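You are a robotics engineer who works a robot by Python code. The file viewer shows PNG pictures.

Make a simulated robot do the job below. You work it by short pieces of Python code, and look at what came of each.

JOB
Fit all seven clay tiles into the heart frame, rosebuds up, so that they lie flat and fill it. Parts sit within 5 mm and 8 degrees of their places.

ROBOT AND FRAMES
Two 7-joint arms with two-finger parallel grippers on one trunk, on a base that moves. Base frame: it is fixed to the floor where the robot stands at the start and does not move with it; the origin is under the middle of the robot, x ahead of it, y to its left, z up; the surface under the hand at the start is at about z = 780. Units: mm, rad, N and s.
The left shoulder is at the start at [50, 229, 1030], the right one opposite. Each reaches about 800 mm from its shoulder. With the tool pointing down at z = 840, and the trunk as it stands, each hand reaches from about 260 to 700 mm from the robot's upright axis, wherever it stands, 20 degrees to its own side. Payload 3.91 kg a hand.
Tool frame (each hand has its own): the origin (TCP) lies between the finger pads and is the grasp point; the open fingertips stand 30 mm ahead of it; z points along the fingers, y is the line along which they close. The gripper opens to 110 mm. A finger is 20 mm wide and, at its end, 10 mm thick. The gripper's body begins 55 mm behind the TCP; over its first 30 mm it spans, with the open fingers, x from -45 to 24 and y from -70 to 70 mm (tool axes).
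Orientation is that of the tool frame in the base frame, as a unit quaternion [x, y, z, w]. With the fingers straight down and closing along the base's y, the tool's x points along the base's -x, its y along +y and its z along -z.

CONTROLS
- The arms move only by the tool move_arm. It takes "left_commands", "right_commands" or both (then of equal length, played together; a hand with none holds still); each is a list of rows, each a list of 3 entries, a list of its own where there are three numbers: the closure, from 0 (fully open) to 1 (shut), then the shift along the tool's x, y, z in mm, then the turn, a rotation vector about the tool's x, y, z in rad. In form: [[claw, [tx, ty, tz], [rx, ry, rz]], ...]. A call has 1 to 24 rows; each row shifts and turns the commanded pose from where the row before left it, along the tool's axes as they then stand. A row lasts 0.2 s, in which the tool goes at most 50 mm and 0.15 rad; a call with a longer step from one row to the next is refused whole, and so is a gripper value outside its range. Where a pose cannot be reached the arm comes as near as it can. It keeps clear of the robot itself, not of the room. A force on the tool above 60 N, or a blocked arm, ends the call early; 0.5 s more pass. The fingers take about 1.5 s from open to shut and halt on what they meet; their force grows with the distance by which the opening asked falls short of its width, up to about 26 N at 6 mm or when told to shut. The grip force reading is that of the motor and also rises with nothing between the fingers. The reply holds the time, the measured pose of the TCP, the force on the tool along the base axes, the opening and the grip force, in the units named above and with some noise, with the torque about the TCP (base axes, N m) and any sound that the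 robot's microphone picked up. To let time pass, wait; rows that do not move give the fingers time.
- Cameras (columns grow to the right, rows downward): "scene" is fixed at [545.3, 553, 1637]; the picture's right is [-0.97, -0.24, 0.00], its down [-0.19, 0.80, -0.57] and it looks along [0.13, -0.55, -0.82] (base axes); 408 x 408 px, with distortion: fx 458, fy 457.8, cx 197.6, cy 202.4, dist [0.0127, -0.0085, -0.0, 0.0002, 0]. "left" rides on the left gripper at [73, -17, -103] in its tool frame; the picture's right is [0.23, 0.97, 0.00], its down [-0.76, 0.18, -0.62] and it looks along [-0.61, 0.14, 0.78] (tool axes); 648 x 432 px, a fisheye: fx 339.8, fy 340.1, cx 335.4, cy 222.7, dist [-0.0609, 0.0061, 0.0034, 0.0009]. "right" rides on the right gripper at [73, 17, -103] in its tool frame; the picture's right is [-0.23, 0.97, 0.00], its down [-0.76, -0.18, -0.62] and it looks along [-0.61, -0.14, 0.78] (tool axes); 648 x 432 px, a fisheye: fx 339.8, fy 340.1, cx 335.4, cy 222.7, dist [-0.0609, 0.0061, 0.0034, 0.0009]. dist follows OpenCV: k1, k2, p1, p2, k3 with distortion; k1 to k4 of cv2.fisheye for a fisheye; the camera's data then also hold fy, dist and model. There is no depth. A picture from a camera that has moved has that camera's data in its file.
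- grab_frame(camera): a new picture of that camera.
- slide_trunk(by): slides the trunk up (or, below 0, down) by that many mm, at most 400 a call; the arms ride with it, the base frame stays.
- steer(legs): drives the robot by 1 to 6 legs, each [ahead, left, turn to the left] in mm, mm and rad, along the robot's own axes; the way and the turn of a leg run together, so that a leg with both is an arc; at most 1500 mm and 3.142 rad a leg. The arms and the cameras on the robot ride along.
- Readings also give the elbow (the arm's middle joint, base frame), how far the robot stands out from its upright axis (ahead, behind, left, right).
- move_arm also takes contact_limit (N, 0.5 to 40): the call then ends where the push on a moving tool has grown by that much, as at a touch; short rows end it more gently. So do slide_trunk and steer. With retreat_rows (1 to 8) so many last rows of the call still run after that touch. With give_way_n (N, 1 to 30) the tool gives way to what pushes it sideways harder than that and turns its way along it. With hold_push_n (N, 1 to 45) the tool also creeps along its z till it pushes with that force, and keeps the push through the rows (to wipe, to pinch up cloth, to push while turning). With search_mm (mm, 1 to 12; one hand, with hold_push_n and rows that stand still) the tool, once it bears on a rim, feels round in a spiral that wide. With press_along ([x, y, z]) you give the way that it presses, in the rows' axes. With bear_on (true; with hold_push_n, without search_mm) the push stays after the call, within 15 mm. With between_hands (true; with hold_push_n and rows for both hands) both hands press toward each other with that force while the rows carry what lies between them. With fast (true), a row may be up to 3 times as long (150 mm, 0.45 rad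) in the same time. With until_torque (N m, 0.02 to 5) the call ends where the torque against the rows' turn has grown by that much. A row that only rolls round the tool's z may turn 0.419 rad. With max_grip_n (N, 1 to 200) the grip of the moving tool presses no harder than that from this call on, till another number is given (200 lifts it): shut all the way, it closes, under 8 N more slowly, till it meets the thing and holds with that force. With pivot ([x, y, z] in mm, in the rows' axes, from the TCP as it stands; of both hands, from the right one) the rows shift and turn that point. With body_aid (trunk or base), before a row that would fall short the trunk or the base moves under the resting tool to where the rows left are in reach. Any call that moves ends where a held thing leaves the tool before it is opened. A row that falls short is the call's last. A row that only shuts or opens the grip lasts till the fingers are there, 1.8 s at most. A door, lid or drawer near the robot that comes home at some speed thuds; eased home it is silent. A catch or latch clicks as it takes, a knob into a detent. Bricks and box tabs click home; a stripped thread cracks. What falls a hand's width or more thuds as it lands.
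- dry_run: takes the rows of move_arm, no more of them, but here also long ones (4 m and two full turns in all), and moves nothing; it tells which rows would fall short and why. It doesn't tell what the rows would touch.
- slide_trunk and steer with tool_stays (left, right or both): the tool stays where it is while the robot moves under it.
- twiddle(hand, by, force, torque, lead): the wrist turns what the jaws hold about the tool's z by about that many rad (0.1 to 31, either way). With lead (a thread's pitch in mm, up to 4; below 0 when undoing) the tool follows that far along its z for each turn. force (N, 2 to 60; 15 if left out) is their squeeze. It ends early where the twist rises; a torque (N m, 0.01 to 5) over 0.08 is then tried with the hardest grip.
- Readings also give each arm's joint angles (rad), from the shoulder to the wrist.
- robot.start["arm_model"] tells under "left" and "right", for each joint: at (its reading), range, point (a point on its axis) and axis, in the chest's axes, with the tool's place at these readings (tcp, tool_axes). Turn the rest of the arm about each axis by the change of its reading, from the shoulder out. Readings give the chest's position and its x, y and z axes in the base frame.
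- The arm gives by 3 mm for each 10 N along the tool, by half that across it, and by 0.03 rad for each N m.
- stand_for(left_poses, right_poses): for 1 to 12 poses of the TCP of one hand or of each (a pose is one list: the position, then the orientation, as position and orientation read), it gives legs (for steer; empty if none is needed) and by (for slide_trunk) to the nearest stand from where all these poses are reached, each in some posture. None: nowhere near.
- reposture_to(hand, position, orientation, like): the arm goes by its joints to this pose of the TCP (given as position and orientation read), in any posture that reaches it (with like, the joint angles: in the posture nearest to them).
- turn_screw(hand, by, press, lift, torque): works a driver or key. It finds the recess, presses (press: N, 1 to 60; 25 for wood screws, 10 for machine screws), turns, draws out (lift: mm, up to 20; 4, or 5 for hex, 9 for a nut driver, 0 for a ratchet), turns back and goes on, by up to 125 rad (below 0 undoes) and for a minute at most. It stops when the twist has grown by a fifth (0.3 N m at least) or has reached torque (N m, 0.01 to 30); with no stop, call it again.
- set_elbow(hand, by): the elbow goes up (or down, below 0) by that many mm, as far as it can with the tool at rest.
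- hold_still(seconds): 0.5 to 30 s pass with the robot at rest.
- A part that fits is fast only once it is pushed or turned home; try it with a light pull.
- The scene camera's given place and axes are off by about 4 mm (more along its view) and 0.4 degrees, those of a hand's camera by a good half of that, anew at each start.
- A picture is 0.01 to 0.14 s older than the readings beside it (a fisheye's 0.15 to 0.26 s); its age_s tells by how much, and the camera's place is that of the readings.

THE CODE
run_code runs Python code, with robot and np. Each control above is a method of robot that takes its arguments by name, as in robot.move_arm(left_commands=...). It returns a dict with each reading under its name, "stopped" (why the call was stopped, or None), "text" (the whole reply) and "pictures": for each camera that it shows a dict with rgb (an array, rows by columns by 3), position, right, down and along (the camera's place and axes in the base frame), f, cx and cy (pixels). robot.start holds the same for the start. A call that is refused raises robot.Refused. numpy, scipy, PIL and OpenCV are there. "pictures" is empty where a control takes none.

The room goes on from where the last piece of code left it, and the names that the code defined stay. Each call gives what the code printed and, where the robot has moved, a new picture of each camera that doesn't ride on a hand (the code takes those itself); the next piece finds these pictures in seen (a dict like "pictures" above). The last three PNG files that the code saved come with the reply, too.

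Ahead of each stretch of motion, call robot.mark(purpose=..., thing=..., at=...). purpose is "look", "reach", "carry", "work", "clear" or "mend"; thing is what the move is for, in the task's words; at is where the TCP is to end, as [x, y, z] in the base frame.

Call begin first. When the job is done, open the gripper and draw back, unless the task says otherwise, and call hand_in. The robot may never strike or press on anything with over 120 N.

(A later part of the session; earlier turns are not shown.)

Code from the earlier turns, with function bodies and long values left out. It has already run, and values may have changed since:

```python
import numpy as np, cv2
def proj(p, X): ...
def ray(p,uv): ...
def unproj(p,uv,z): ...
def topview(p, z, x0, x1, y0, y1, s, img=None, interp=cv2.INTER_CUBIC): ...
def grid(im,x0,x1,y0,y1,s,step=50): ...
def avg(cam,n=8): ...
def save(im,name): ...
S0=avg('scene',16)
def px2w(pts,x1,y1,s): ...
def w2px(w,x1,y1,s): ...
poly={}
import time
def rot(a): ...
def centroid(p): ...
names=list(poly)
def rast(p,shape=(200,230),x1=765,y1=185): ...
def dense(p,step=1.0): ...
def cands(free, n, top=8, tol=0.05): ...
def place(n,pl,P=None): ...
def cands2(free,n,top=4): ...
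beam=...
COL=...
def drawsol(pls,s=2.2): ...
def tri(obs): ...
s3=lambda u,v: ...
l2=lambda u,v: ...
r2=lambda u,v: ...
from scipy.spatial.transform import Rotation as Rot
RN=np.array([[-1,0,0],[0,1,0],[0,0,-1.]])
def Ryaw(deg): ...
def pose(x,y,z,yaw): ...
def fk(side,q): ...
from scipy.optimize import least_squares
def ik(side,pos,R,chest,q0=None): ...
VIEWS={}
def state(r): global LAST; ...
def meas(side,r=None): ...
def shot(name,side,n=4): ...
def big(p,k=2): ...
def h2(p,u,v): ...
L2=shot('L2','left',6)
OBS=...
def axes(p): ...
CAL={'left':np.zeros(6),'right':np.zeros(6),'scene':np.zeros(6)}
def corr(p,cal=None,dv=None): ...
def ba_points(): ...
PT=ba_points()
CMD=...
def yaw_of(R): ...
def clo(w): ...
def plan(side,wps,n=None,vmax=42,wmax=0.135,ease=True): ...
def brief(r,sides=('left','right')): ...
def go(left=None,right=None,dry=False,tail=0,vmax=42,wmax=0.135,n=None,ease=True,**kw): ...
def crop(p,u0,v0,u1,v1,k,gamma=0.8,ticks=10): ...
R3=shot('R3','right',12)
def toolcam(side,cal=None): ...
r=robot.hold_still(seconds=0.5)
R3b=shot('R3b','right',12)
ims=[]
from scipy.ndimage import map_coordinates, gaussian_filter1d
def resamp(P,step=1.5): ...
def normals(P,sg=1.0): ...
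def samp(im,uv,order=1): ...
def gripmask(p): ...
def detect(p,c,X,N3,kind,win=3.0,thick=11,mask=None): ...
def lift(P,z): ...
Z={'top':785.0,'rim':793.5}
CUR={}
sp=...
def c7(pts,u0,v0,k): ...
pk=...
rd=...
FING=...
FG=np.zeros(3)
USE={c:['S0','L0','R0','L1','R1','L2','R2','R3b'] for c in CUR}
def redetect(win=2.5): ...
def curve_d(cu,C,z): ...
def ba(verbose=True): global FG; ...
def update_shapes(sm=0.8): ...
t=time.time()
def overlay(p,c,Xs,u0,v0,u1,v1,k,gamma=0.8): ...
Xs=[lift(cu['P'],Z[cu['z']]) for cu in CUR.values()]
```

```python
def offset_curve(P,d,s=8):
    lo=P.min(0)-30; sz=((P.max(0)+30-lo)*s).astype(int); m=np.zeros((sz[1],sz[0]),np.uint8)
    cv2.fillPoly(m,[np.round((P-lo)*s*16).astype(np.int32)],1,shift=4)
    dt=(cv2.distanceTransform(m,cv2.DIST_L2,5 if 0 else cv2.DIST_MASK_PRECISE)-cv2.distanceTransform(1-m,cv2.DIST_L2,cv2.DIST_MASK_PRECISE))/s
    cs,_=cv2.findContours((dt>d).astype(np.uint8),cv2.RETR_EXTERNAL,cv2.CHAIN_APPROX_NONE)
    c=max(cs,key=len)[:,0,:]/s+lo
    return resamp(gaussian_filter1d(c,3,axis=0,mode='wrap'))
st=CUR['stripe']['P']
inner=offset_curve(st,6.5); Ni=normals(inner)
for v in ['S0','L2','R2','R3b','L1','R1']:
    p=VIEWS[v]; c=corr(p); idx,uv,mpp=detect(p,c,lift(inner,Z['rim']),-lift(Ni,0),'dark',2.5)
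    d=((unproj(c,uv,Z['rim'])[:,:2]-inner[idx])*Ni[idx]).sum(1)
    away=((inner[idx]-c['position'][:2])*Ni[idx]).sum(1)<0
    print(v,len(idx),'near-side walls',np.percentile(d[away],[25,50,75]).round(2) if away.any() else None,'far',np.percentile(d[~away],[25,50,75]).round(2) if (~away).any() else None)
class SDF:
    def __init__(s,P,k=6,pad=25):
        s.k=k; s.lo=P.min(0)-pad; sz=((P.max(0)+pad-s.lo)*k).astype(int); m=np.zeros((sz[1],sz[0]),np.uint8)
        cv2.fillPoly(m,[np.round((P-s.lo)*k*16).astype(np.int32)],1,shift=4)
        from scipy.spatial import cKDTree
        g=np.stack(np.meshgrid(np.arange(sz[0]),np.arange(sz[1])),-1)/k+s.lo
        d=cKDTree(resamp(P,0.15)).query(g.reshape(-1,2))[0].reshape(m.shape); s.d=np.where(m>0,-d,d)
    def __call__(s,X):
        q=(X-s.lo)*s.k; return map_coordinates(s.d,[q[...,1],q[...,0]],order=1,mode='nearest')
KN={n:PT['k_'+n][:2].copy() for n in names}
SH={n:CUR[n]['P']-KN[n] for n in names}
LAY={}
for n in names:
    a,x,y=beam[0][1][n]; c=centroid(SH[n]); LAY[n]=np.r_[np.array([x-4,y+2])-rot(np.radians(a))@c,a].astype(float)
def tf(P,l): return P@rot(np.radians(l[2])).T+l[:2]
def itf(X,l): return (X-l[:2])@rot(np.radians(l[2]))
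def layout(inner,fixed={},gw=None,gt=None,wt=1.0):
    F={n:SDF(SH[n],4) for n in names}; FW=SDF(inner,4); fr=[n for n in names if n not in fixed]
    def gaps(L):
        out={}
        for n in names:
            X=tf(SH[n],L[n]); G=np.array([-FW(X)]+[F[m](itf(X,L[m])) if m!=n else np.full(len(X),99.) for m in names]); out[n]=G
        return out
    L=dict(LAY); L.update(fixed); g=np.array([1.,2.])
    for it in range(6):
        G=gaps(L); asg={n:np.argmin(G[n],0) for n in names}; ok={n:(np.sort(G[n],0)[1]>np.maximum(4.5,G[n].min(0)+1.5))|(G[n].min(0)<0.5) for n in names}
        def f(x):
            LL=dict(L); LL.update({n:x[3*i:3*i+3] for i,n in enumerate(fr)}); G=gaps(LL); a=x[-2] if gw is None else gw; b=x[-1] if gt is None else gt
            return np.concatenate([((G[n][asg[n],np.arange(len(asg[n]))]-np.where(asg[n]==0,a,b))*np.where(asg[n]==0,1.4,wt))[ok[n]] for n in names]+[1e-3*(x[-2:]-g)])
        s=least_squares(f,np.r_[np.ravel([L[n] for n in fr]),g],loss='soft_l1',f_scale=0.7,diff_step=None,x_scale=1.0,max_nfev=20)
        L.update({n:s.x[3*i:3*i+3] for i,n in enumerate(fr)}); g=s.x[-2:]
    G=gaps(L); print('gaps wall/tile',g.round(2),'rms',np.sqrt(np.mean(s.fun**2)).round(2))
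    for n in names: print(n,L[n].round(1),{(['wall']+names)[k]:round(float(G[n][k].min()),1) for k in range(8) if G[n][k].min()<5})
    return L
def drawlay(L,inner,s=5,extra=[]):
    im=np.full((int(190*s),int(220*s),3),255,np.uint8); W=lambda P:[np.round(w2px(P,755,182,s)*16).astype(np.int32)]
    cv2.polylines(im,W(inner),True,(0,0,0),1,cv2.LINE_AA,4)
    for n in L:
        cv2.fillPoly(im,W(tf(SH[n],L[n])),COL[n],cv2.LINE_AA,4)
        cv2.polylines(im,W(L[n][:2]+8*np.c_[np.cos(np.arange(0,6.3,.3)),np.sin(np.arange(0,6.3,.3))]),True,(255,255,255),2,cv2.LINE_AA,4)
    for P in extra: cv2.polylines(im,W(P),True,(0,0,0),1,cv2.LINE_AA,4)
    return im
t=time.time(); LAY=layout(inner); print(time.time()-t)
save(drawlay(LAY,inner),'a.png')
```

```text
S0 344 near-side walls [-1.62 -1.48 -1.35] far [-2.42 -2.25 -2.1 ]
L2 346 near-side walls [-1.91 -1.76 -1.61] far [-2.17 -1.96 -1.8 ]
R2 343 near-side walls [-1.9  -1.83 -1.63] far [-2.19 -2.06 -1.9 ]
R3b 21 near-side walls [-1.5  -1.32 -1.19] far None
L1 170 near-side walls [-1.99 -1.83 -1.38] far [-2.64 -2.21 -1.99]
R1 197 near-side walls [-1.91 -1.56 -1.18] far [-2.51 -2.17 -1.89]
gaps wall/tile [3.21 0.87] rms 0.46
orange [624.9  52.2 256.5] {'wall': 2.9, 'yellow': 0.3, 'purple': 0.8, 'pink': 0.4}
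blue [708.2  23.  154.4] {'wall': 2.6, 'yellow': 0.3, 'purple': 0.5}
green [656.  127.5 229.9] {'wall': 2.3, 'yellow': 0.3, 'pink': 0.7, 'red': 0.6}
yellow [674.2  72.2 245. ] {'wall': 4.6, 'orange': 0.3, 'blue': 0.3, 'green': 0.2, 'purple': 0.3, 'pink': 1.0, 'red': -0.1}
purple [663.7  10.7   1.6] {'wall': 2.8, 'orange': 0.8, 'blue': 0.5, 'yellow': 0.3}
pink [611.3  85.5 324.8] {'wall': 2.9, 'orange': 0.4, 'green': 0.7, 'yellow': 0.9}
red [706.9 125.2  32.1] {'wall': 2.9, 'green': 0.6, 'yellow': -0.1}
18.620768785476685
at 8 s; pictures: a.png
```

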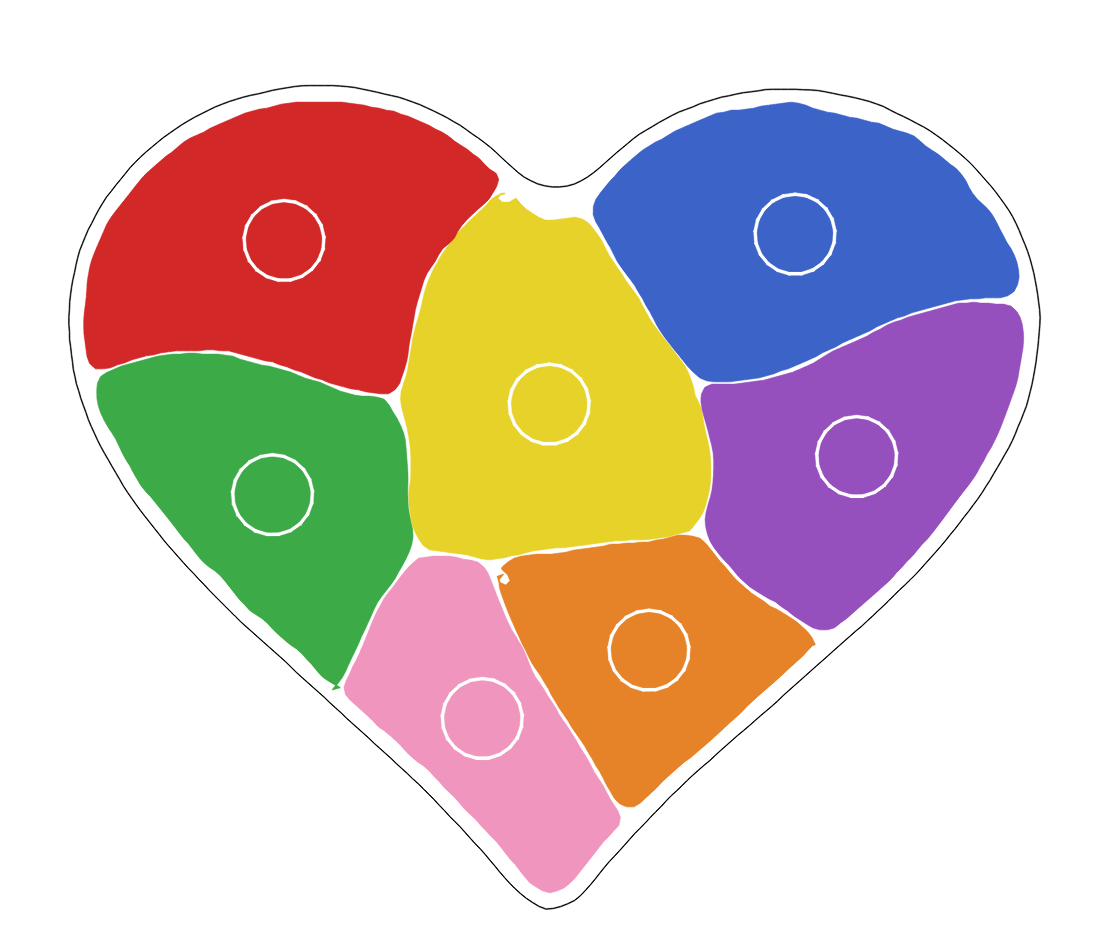

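```python
inner=offset_curve(CUR['stripe']['P'],7.9)
def toolpose(p):
    c=corr(p); tc=toolcam(p['cam']); R=axes(c)@axes(tc).T; return c['position']-R@tc['position'],R
pt,Rt=toolpose(R3b); print(pt.round(1),yaw_of(Rt),CMD['right']['p'])
off=pt-CMD['right']['p']; print(off.round(1))
tgt=np.r_[KN['pink'],Z['top']+35]-off; print(tgt)
robot.mark(purpose='reach',thing='pink clay tile',at=tgt.round(1).tolist())
go(right=[(*tgt,-5,34)],vmax=12,tail=2)
R4=shot('R4','right',10); save(crop(R4,200,60,500,280,4),'a.png')
```

```text
[492.   13.5 873.2] 15.787416815061425 [491.5  14.7 875. ]
[ 0.5 -1.2 -1.8]
[491.24400851  14.17842949 826.89202143]
t 9.8 stopped: None
right [490.7  14.7 824.9] yaw -4.9 err [-0.5  0.5 -2. ] [-0.11  0.    0.07] w 33.5 g 0.0 F [-1.1, -0.1, 0.4] T [0.03, -0.03, -0.01] elbow [568.3, -266.3, 1085.0] q [1.35, 0.26, -1.89, 2.1, -1.95, 1.36, -1.14]
  >> left_mean force [-0.13, 0.02, 0.16]
  >> right_mean force [-0.19, -0.13, -0.17]
  >> right joints allow a turn about the tool's z of [4.538, -1.92]
at 10 s; pictures: scene, a.png
```

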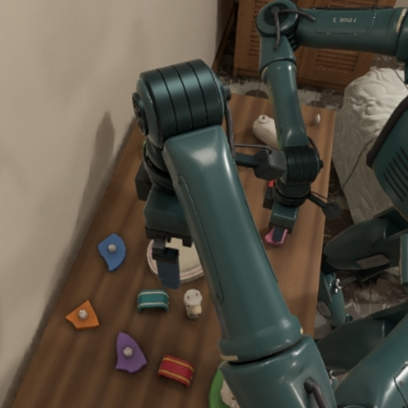

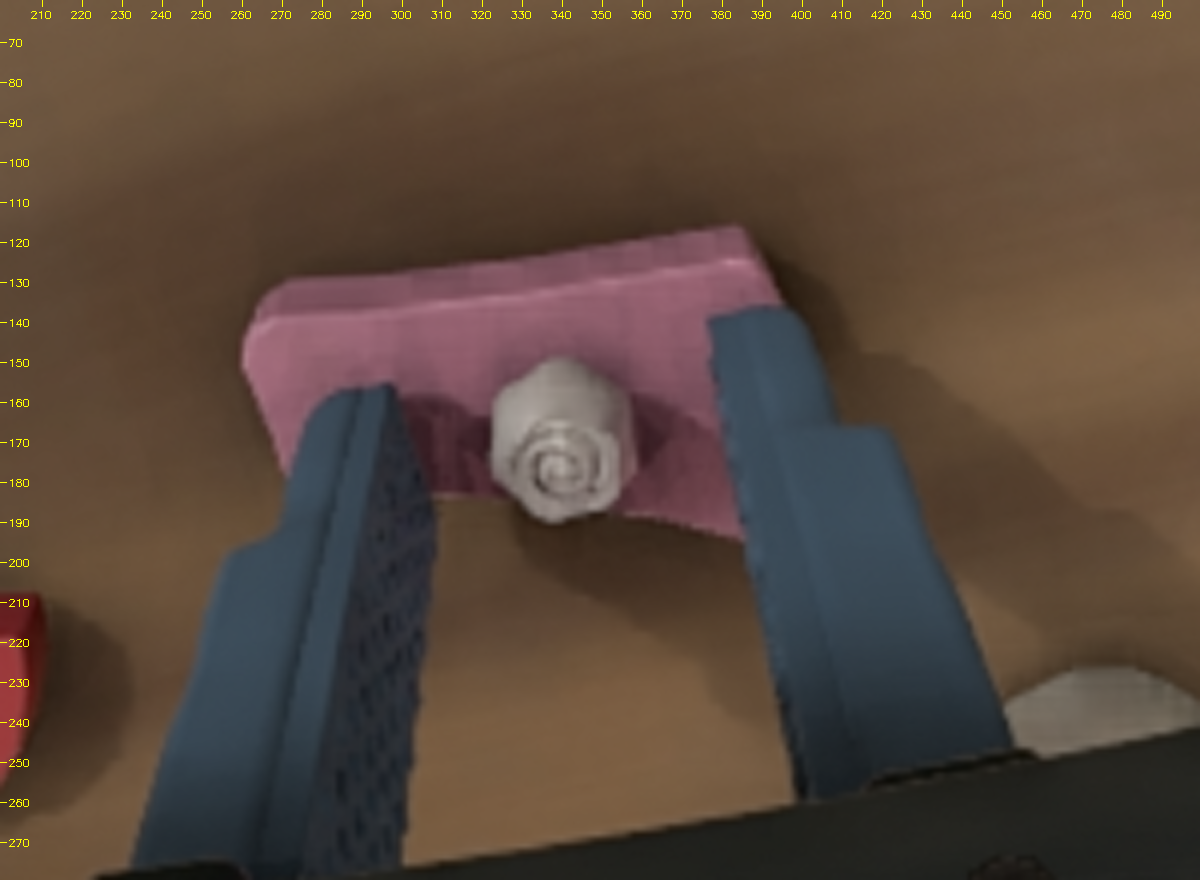

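```python
def fit_view(p,curves,prior=(1.5,2.0),wins=(5,3,2),verbose=True):
    """curves: list of (P2d world, z, kind); solves the view's pose error"""
    p['dv']=np.zeros(6)
    for win in wins:
        c=corr(p); O=[]
        for P,z,kind in curves:
            N=normals(P); X=lift(P,z)
            ok=((X-c['position'])@c['along'])/np.linalg.norm(X-c['position'],axis=1)>0.3
            if ok.sum()<5: continue
            idx,uv,mpp=detect(p,c,X[ok],lift(N,0)[ok],kind,win)
            if len(idx): O.append((P[ok][idx],N[ok][idx],z,uv,mpp))
        def f(d):
            c=corr(p,None,d)
            return np.concatenate([((unproj(c,uv,z)[:,:2]-P)*N).sum(1)/(0.6*mpp) for P,N,z,uv,mpp in O]+[d[:3]/prior[0],d[3:]/prior[1]])
        s=least_squares(f,p['dv'],loss='soft_l1'); p['dv']=s.x
    if verbose: print('view fit: n',[len(o[0]) for o in O],'rms',np.sqrt(np.mean(s.fun**2)).round(2),'dv',s.x.round(1))
    return s
fit_view(R4,[(CUR['pink']['P'],Z['top'],'tile'),(CUR['red']['P'],Z['top'],'tile')])
pt,Rt=toolpose(R4); print(pt.round(1),yaw_of(Rt),CMD['right']['p'],R4['position'])
print('knob in tool',(Rt.T@(PT['k_pink']-pt)).round(1))
c=corr(R4); print('knob top centre at z',[(z,unproj(c,np.array([339.7,176.3]),z).round(1).tolist()) for z in (805,807,809)], unproj(corr(R3b),np.array([339.3,130.8]),807).round(1))
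Xs=[lift(CUR[n]['P'],Z['top']) for n in ('pink','red')]+[lift(CUR['pink']['P'],Z['top']-10)]
save(overlay(R4,c,Xs,30,90,450,290,3),'a.png')
```

```text
view fit: n [68, 146] rms 1.16 dv [-0.3 -0.  -0.1  2.2  2.7  3.3]
[491.4  13.5 824.9] -4.817489607067734 [491.24400851  14.17842949 826.89202143] [420.9  36.7 928.3]
knob in tool [-0.5 -0.5 26.3]
knob top centre at z [(805, [490.9, 13.0, 805.0]), (807, [489.7, 13.3, 807.0]), (809, [488.6, 13.6, 809.0])] [490.4  13.  807. ]
at 10 s; pictures: a.png
```

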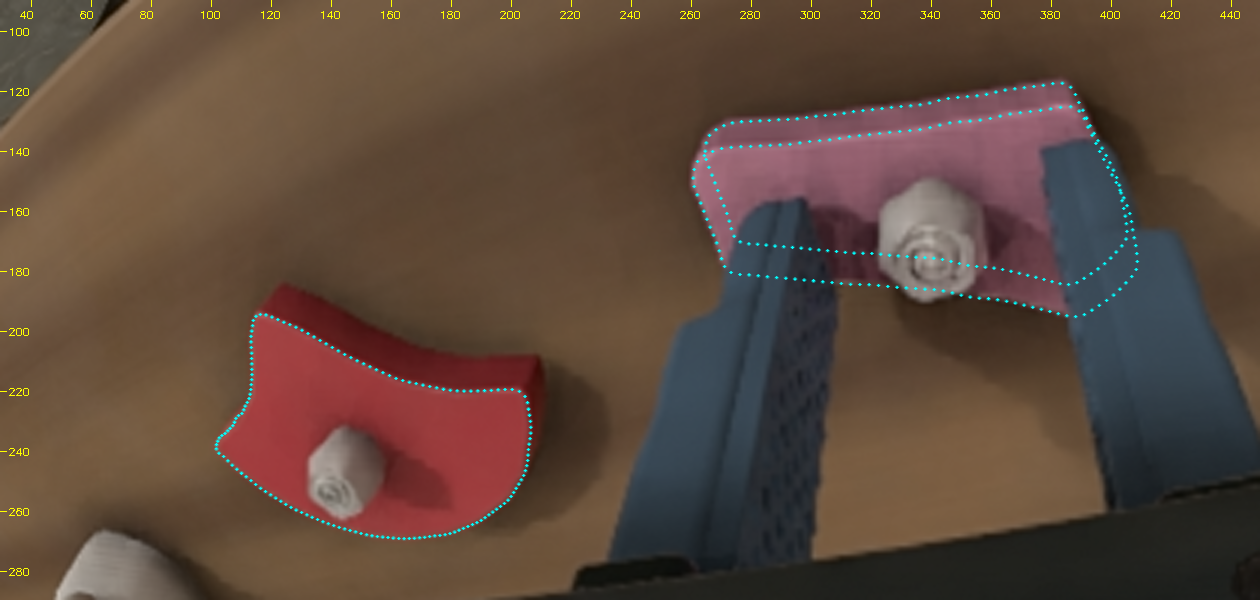

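```python
def grip(side,dz=0,force=18,shift=(0,0)):
    c=CMD[side]; d=np.array([shift[0],shift[1],-dz]); rows=[]
    if np.abs(d).max()>0: rows.append([c['c'],(c['R'].T@d).tolist(),[0,0,0]])
    rows+=[[1.0,[0,0,0],[0,0,0]]]*3
    r=robot.move_arm(**{side+'_commands':rows},max_grip_n=force); state(r); c['p']=c['p']+d; c['c']=1.0; brief(r,[side]); return r
robot.mark(purpose='reach',thing='pink clay tile',at=[491.4,13.5,823])
grip('right',2.0)
R5=shot('R5','right',10); save(crop(R5,200,60,500,280,4),'a.png')
```

```text
t 11.5 stopped: None
right [490.5  14.2 824.4] yaw -4.9 err [-0.7  0.  -0.5] [-0.23  0.01  0.07] w 14.0 g 16.7 F [0.3, -0.2, -0.8] T [-0.01, -0.02, 0.02] elbow [572.2, -266.3, 1085.5] q [1.35, 0.26, -1.9, 2.1, -1.95, 1.36, -1.14]
  >> left_mean force [-0.2, -0.02, -0.04]
  >> right_mean force [-0.07, -0.21, 0.08]
  >> right joints allow a turn about the tool's z of [4.538, -1.92]
at 12 s; pictures: scene, a.png
```

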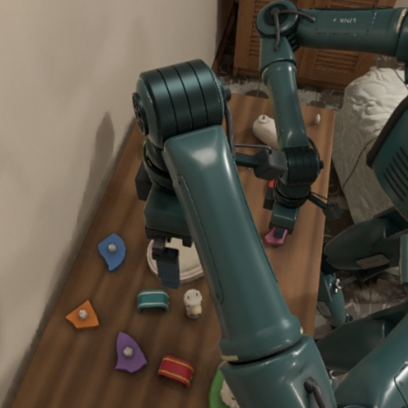

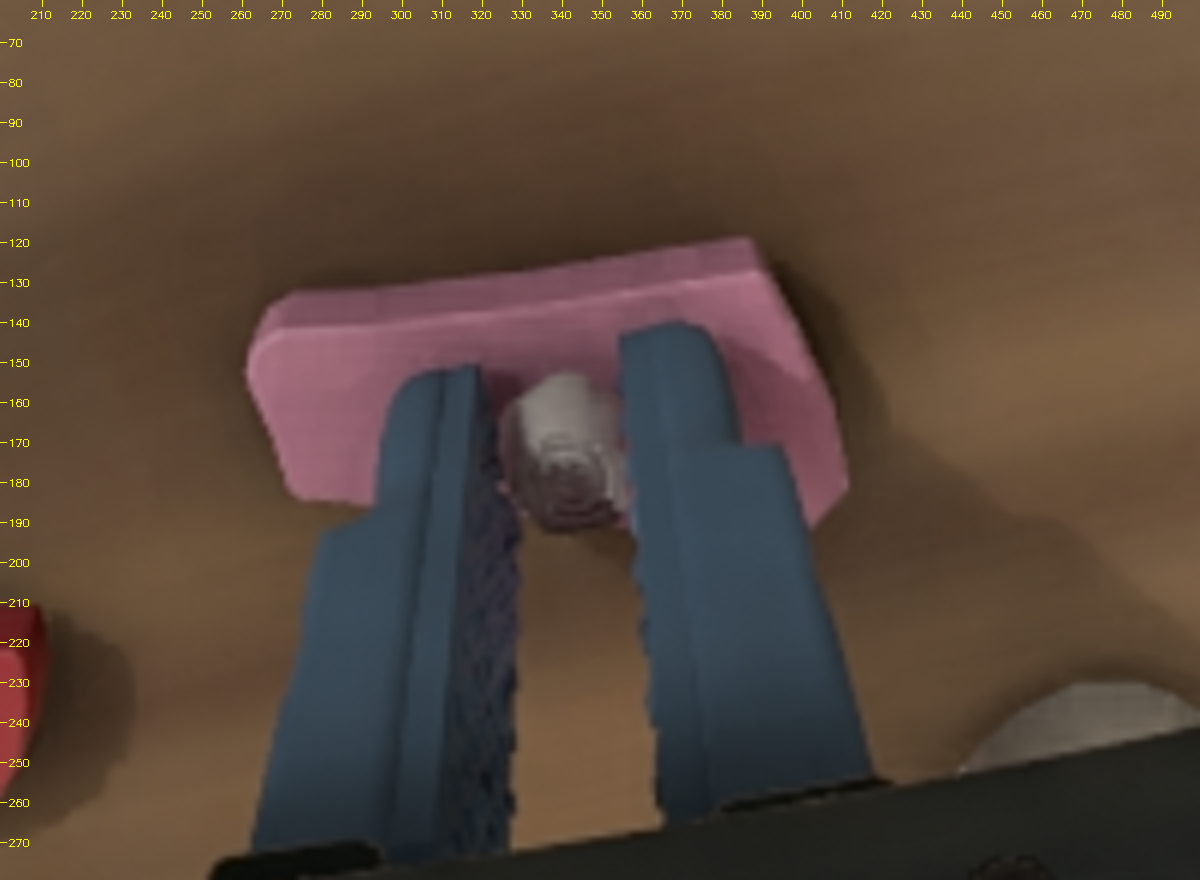

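```python
def held_T(h):
    # tile frame -> tool frame; h = x,y,z,yaw,tiltx,tilty (deg)
    return Rot.from_rotvec(np.radians([h[4],h[5],0])).as_matrix()@RN.T@Rot.from_euler('z',h[3],degrees=True).as_matrix(), np.array(h[:3])
def fit_held(p,n,h0,wins=(5,3,2),zsd=1.0,tsd=0.7,verbose=True):
    tc=toolcam(p['cam']); h=np.array(h0,float); P=SH[n]; N=normals(P)
    def cam(h):
        R,t=held_T(h); q=dict(tc); q['position']=R.T@(tc['position']-t)
        for k in ('right','down','along'): q[k]=R.T@tc[k]
        return q
    for win in wins:
        idx,uv,mpp=detect(p,cam(h),lift(P,0),lift(N,0),'tile',win,10)
        def f(h): return np.r_[((unproj(cam(h),uv,0)[:,:2]-P[idx])*N[idx]).sum(1)/(0.6*mpp),(h[2]-h0[2])/zsd*2,h[4:]/tsd*2]
        s=least_squares(f,h,loss='soft_l1'); h=s.x
    if verbose: print('held',n,h.round(2),'n',len(idx),'rms',np.sqrt(np.mean(s.fun**2)).round(2))
    return h,cam(h)
def target(n,h,lay,ztop):
    yaw=lay[2]-h[3]; return np.r_[lay[:2],ztop]-Ryaw(yaw)@h[:3],yaw
fit_view(R5,[(CUR['pink']['P'],Z['top'],'tile'),(CUR['red']['P'],Z['top'],'tile')])
pt,Rt=toolpose(R5); print(pt.round(1),CMD['right']['p'].round(1),R5['position'])
h,cc=fit_held(R5,'pink',[0,0,33,5,0,0]); HELD={'pink':h}
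lay=LAY['pink'].copy(); lay[2]-=360
p,yaw=target('pink',h,lay,816); print(p,yaw)
OFF={'right':np.array([0.3,-0.8,-2.0]),'left':np.zeros(3)}
p=p-OFF['right']; c=CMD['right']['p']
robot.mark(purpose='carry',thing='pink clay tile',at=p.round(1).tolist())
go(right=[(c[0]+3,c[1]+2,c[2]+22,-6,None),((c[0]+p[0])/2,(c[1]+p[1])/2,868,(yaw-5)/2,None),(*p,yaw,None)],vmax=25,wmax=0.1,tail=2)
R6=shot('R6','right',10); save(big(R6),'a.png')
```

```text
view fit: n [57, 147] rms 1.05 dv [-0.6 -1.5  0.5  1.8  2.5  8.1]
[489.8  13.2 822.7] [491.2  14.2 824.9] [419.4  37.5 925.4]
held pink [-1.38  0.24 32.88  3.41  0.08  5.73] n 60 rms 2.51
[610.05737027  86.21709426 848.88373332] -38.589885655869985
t 14.0 stopped: None
right [608.9  85.8 849.3] yaw -38.6 err [-0.9 -1.2 -1.6] [ 0.    0.   -0.06] w 14.0 g 17.0 F [0.2, -0.6, -0.1] T [0.0, -0.02, -0.02] elbow [581.5, -210.5, 1093.0] q [1.37, 0.08, -1.72, 1.59, -1.78, 1.41, -0.93]
  >> left_mean force [0.08, 0.03, -0.3]
  >> right_mean force [-0.16, 0.18, -0.28]
  >> right joints allow a turn about the tool's z of [4.363, -2.094]
at 14 s; pictures: scene, a.png
```

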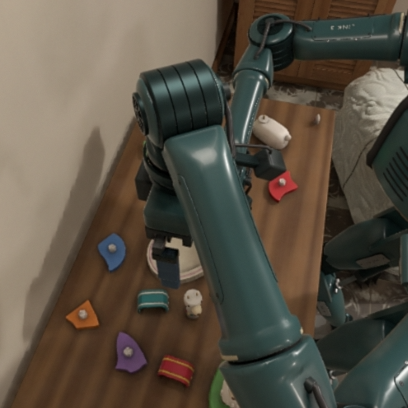

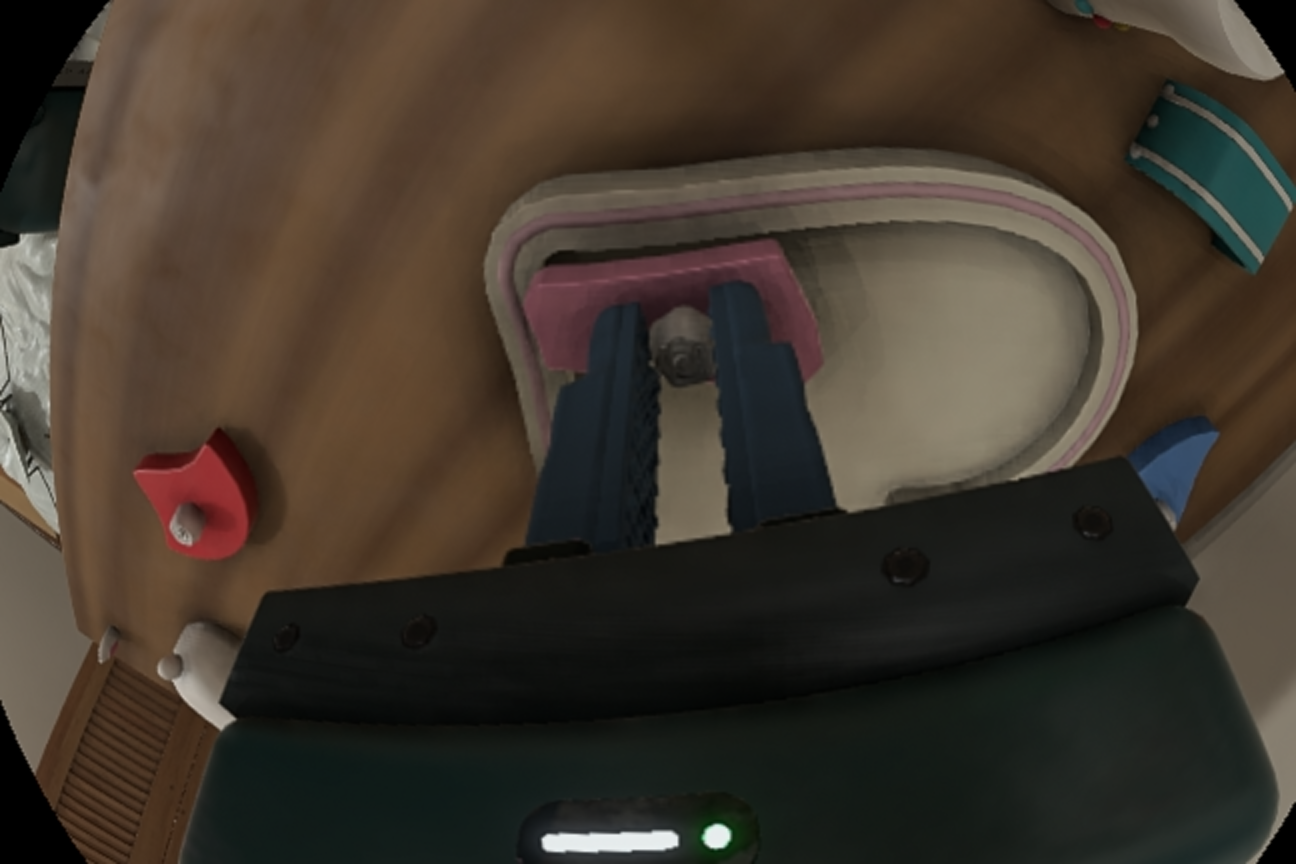

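```python
fit_view(R6,[(CUR['stripe']['P'],Z['rim'],'stripe'),(CUR['red']['P'],Z['top'],'tile')])
pt,Rt=toolpose(R6); print(pt.round(1),yaw_of(Rt),CMD['right']['p'].round(1))
h,cc=fit_held(R6,'pink',[-0.5,0,33,5,0,0],tsd=0.3)
c=corr(R6)
im=crop(R6,235,65,435,215,7,0.7,20)
def dots(im,c,X,u0,v0,k,col=(0,255,255)):
    for q in (proj(c,X)-[u0,v0]+.5)*k:
        if abs(q).max()<1e4: cv2.circle(im,(int(q[0]*16),int(q[1]*16)),18,col,-1,cv2.LINE_AA,4)
dots(im,cc,lift(SH['pink'],0),235,65,7); dots(im,c,lift(CUR['stripe']['P'],Z['rim']),235,65,7,(255,255,0)); dots(im,c,lift(inner,Z['rim']),235,65,7,(0,255,0))
save(im,'a.png')
im=crop(R6,400,65,600,265,6,0.7,20); dots(im,c,lift(CUR['stripe']['P'],Z['rim']),400,65,6,(255,255,0)); dots(im,c,lift(inner,Z['rim']),400,65,6,(0,255,0)); dots(im,c,lift(inner,787),400,65,6,(255,0,0))
save(im,'b.png')
```

```text
view fit: n [188, 147] rms 0.28 dv [ 0.2  1.5 -1.3 -1.6  5.5 -3.2]
[608.9  85.8 848. ] -38.811973887946706 [609.8  87.  850.9]
held pink [-2.160e+00 -2.800e-01  3.341e+01  5.050e+00 -1.000e-02  3.000e-02] n 55 rms 1.07
at 14 s; pictures: a.png, b.png
```

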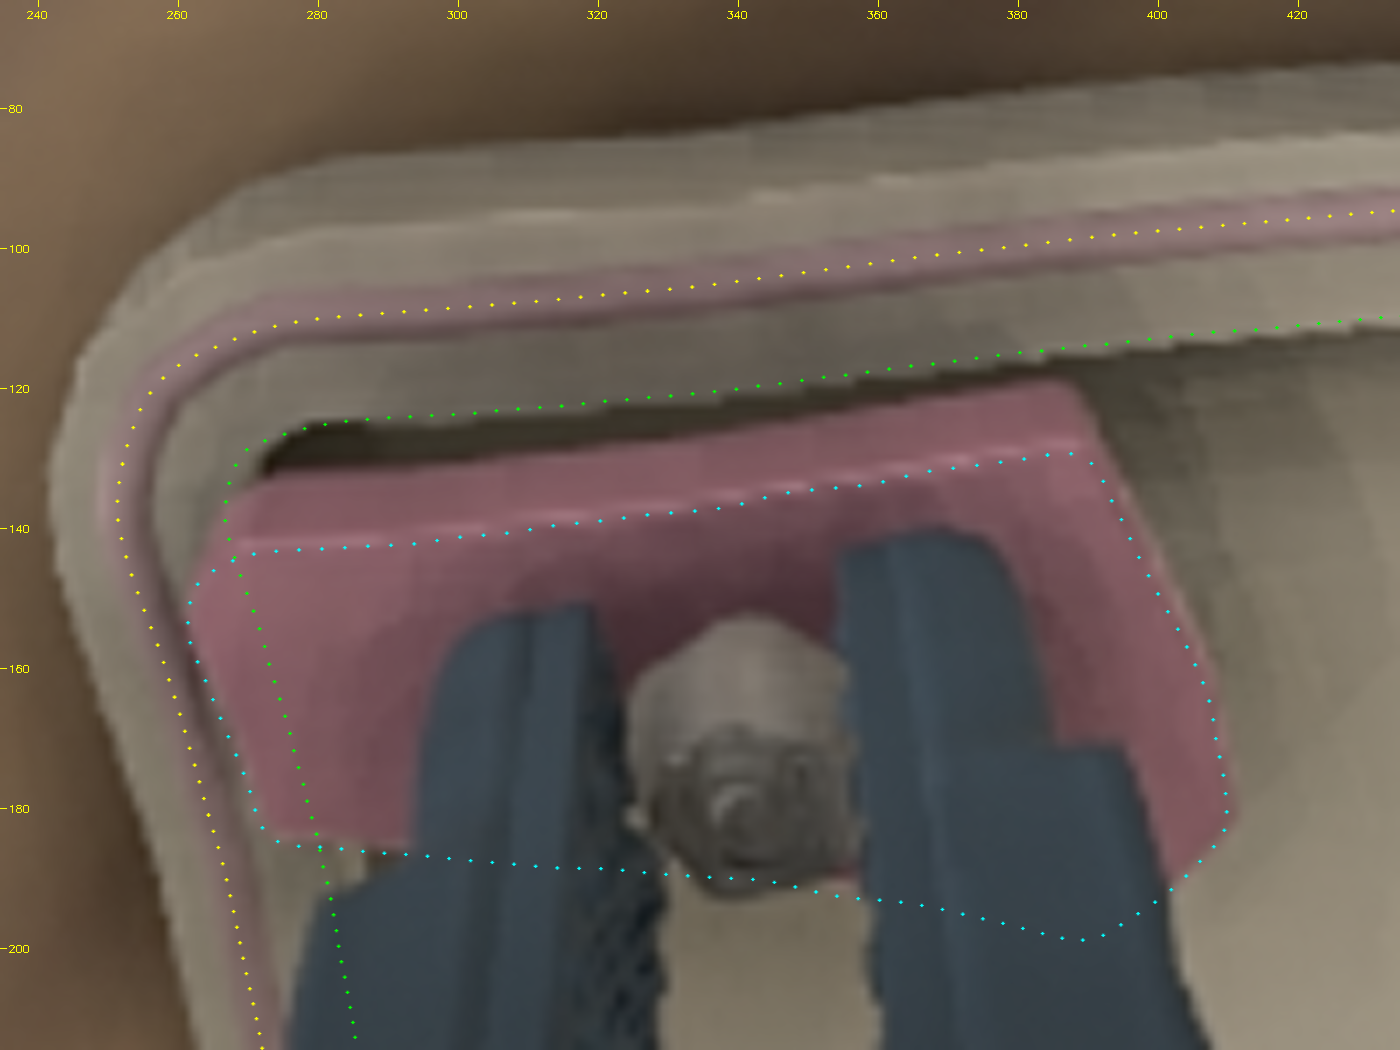

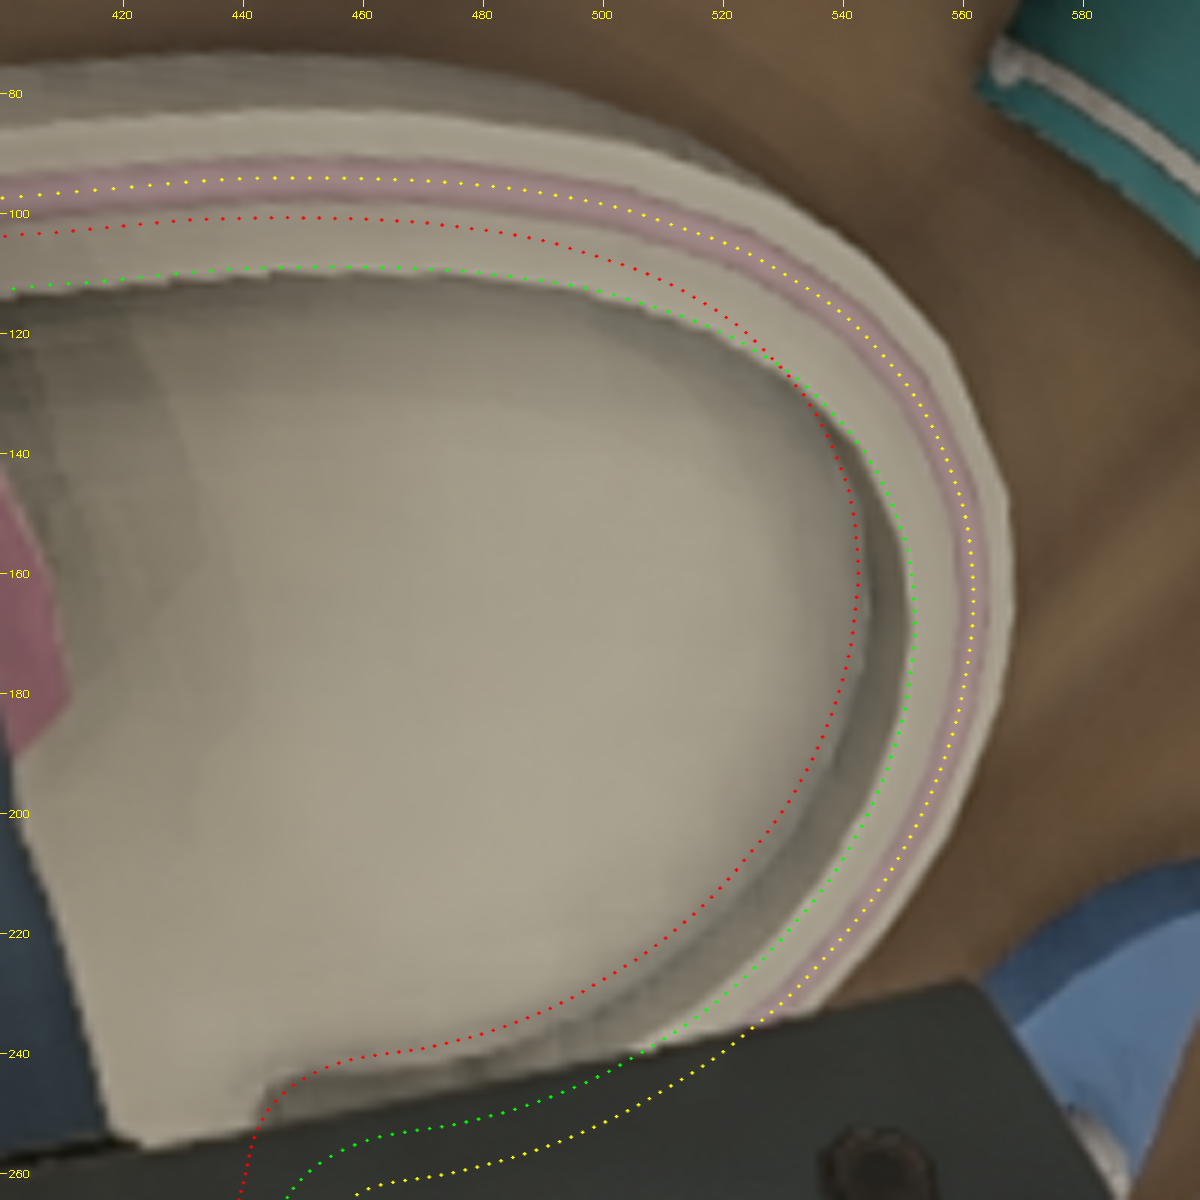

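```python
TH=10.0
def camrays(p,uv):
    q=dict(p); q.update(right=np.array([1.,0,0]),down=np.array([0,1.,0]),along=np.array([0,0,1.])); return ray(q,uv)
def hit(c,rc,z):
    d=rc@np.array([c['right'],c['down'],c['along']]); return c['position'][:2]+d[:,:2]*((z-c['position'][2])/d[:,2])[:,None]
def det_sil(p,c,P,N,z,win,kind='sil'):
    """returns idx, camera rays, mm per px, dz"""
    X=lift(P,z); dz=np.zeros(len(P)); v=c['position'][:2]-P; face=(v*N).sum(1)/np.linalg.norm(X-c['position'],axis=1)
    ok=((X-c['position'])@c['along'])/np.linalg.norm(X-c['position'],axis=1)>0.3
    if kind=='sil':
        dz[face>0]=-TH; X[:,2]+=dz
        # drop points that the other outline hides
        top=proj(c,lift(P,z)).astype(np.float32); bot=proj(c,lift(P,z-TH)).astype(np.float32); uv=proj(c,X)
        for j in np.where(ok)[0]:
            if cv2.pointPolygonTest(top if face[j]>0 else bot,tuple(map(float,uv[j])),True)>0.3: ok[j]=False
    if kind=='away': ok&=face<-0.02
    if ok.sum()<3: return np.zeros(0,int),np.zeros((0,3)),np.zeros(0),np.zeros(0)
    idx,uv,mpp=detect(p,c,X[ok],lift(N,0)[ok],{'sil':'max','away':'max'}.get(kind,kind),win,TH)
    idx=np.where(ok)[0][idx]; return idx,camrays(p,uv),mpp,dz[idx]
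for n in names: CUR[n]['kind']='sil'
def redetect(win=2.5,only=None):
    for cn,cu in CUR.items():
        if only and cn not in only: continue
        cu['N']=normals(cu['P']); cu['obs']={}
        for v in USE[cn]:
            p=VIEWS[v]; o=det_sil(p,corr(p),cu['P'],cu['N'],Z[cu['z']],win,cu['kind'])
            if len(o[0])>12: cu['obs'][v]=o
def curve_d(cu,C,z):
    D=np.zeros((len(cu['obs']),len(cu['P']))); W=D.copy()
    for a,(v,(idx,rc,mpp,dz)) in enumerate(cu['obs'].items()):
        D[a,idx]=((hit(C[v],rc,z+dz)-cu['P'][idx])*cu['N'][idx]).sum(1); W[a,idx]=1/(mpp*0.9+0.05*mpp**2*4)
    return D,W
def fit_view(p,curves,prior=(1.5,3.0),wins=(5,3,2),verbose=True):
    p['dv']=np.zeros(6)
    for win in wins:
        c=corr(p); O=[]
        for P,z,kind in curves:
            N=normals(P); idx,rc,mpp,dz=det_sil(p,c,P,N,z,win,kind)
            if len(idx): O.append((P[idx],N[idx],z+dz,rc,mpp))
        def f(d):
            c=corr(p,None,d)
            return np.concatenate([((hit(c,rc,z)-P)*N).sum(1)/(0.6*mpp) for P,N,z,rc,mpp in O]+[d[:3]/prior[0],d[3:]/prior[1]])
        s=least_squares(f,p['dv'],loss='soft_l1'); p['dv']=s.x
    if verbose: print('view fit: n',[len(o[0]) for o in O],'rms',np.sqrt(np.mean(s.fun**2)).round(2),'dv',s.x.round(1))
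    return s
def fit_held(p,n,h0,wins=(5,3,2),zsd=1.0,tsd=0.5,verbose=True):
    tc=toolcam(p['cam']); h=np.array(h0,float); P=SH[n]; N=normals(P)
    def cam(h):
        R,t=held_T(h); q=dict(tc); q['position']=R.T@(tc['position']-t)
        for k in ('right','down','along'): q[k]=R.T@tc[k]
        return q
    for win in wins:
        idx,rc,mpp,dz=det_sil(p,cam(h),P,N,0,win)
        def f(h): return np.r_[((hit(cam(h),rc,dz)-P[idx])*N[idx]).sum(1)/(0.6*mpp),(h[2]-h0[2])/zsd*2,h[4:]/tsd*2]
        s=least_squares(f,h,loss='soft_l1'); h=s.x
    if verbose: print('held',n,np.round(h,2).tolist(),'n',len(idx),'rms',np.sqrt(np.mean(s.fun**2)).round(2))
    return h,cam(h)
def despike(P):
    return offset_curve(offset_curve(P,0.8,12),-0.8,12)
for n in names: CUR[n]['P']=despike(CUR[n]['P'])
USE['pink']+=['R4']; USE['red']+=['R4','R5','R6']; USE['stripe']+=['R6']
FING+=[('right',33.5,-1,10,(297.2,155.2)),('right',33.5,1,10,(376.4,139))]
t=time.time()
for it in range(2):
    redetect(2.5); ba(it==1); update_shapes()
print(time.time()-t,{k:v.round(1).tolist() for k,v in PT.items()})
```

```text
rms 0.48 cal [[-0.5, 1.0, 3.6, 0.3, 1.1, -1.6], [-2.3, 0.9, -1.0, -4.5, -0.7, -4.7], [4.4, -1.9, 4.3, -1.9, 2.8, -2.5]] fg [ 1.2  0.  -0.3] z [792.3 800.8] [1. 1.]
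{'L0': [0.5, -0.2, -0.0, -0.0, -0.0, 1.7], 'L1': [0.9, 0.1, 0.2, 0.3, -1.3, -0.2], 'L2': [-0.5, -0.7, -1.5, -0.8, 1.2, -0.7], 'R0': [0.3, 0.6, 0.5, 0.8, -1.5, 0.1], 'R1': [-0.5, -0.1, 0.5, 0.6, -0.3, -0.7], 'R2': [-1.1, 0.2, 0.3, 3.1, 0.3, -0.1], 'R3b': [0.0, 0.2, -1.8, -2.3, 0.0, 0.4], 'R4': [0.2, -0.0, -0.2, -0.1, 0.2, 0.9], 'R5': [1.0, -1.7, 0.1, -0.1, -0.2, 0.1], 'R6': [-1.6, 0.9, -0.0, -0.5, 4.9, -0.5], 'S0': [-0.0, -0.1, -0.0, 0.0, 0.1, 0.0]}
35.526429891586304 {'k_red': [502.5, -114.8, 799.1], 'k_pink': [491.2, 13.0, 799.6], 'k_yellow': [760.9, -335.2, 798.1], 'k_green': [815.2, -146.6, 796.9], 'k_blue': [820.8, 140.2, 798.3], 'k_orange': [826.6, 288.7, 799.3], 'k_purple': [719.7, 334.9, 799.8], 'f_yel': [691.0, -113.1, 796.9], 'f_pink': [666.3, -110.1, 797.9], 'f_white': [654.9, -114.9, 797.2], 'c_red': [466.6, -115.6, 784.0], 't_fr': [892.2, -399.8, 777.8], 't_nr': [396.0, -403.5, 773.7], 't_nl': [392.2, 698.9, 772.2], 'tail': [506.1, 297.1, 886.6]}
at 14 s; pictures: none, as the robot has not moved
```

```python
inner=offset_curve(CUR['stripe']['P'],8.2)
for n in names:
    CUR[n]['P']=despike(CUR[n]['P']); KN[n]=PT['k_'+n][:2].copy(); SH[n]=CUR[n]['P']-KN[n]
LAY=layout(inner)
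fit_view(R6,[(CUR['stripe']['P'],Z['rim'],'stripe'),(CUR['red']['P'],Z['top'],'sil')])
pt,Rt=toolpose(R6); print(pt.round(1),yaw_of(Rt),CMD['right']['p'].round(1),np.degrees(Rot.from_matrix(Rt@CMD['right']['R'].T).as_rotvec()))
p5,_=toolpose(R5); print('grip height',p5[2]-Z['top'])
h,cc=fit_held(R6,'pink',[-0.5,0,p5[2]-Z['top'],5,0,0]); fit_held(R5,'pink',[-0.5,0,p5[2]-Z['top'],5,0,0])
def held_world(p,h):
    pt,Rt=toolpose(p); R,t=held_T(h); o=pt+Rt@t; M=Rt@R
    return np.r_[o[:2],np.degrees(np.arctan2(M[1,0],M[0,0]))],o[2]
lw,zw=held_world(R6,h); print(lw,zw,LAY['pink'])
c=corr(R6); im=crop(R6,235,65,435,215,7,0.7,20)
dots(im,cc,lift(SH['pink'],0),235,65,7); dots(im,cc,lift(SH['pink'],-TH),235,65,7,(255,128,0)); dots(im,c,lift(inner,Z['rim']),235,65,7,(0,255,0))
save(im,'a.png'); save(drawlay(LAY,inner,extra=[tf(SH['pink'],lw)]),'b.png')
```

```text
gaps wall/tile [2.48 2.54] rms 1.14
orange [625.   51.6 255.9] {'wall': 2.3, 'yellow': 2.0, 'purple': 2.3, 'pink': 2.2}
blue [707.5  22.9 154.8] {'wall': -0.6, 'yellow': 1.7, 'purple': 2.1}
green [654.6 126.7 230. ] {'wall': 2.0, 'yellow': 1.6, 'pink': 2.4, 'red': -2.2}
yellow [673.5  71.  244. ] {'wall': 1.4, 'orange': 2.0, 'blue': 1.7, 'green': 1.6, 'purple': 1.6, 'pink': 2.7, 'red': -2.4}
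purple [663.3  10.    2.1] {'wall': 1.3, 'orange': 2.2, 'blue': 2.1, 'yellow': 1.6}
pink [610.7  84.8 324.2] {'wall': 2.3, 'orange': 2.2, 'green': 2.4, 'yellow': 2.7}
red [704.8 125.1  33.3] {'wall': 1.4, 'green': -2.0, 'yellow': -2.4}
view fit: n [188, 148] rms 0.57 dv [-1.4  0.6  0.2  0.7  6.  -0.2]
[607.4  85.3 849.4] -38.64103721658223 [609.8  87.  850.9] [ 0.08891778  0.19516271 -0.0511515 ]
grip height 30.146226782221788
held pink [0.31, 0.81, 29.64, 5.03, 0.06, 0.04] n 69 rms 0.75
held pink [-0.02, 0.63, 30.4, 5.01, 0.03, -0.05] n 69 rms 0.88
[607.56033342  86.20641233 -33.60748686] 819.7122114747012 [610.7188344   84.80089243 324.19761688]
at 14 s; pictures: a.png, b.png
```

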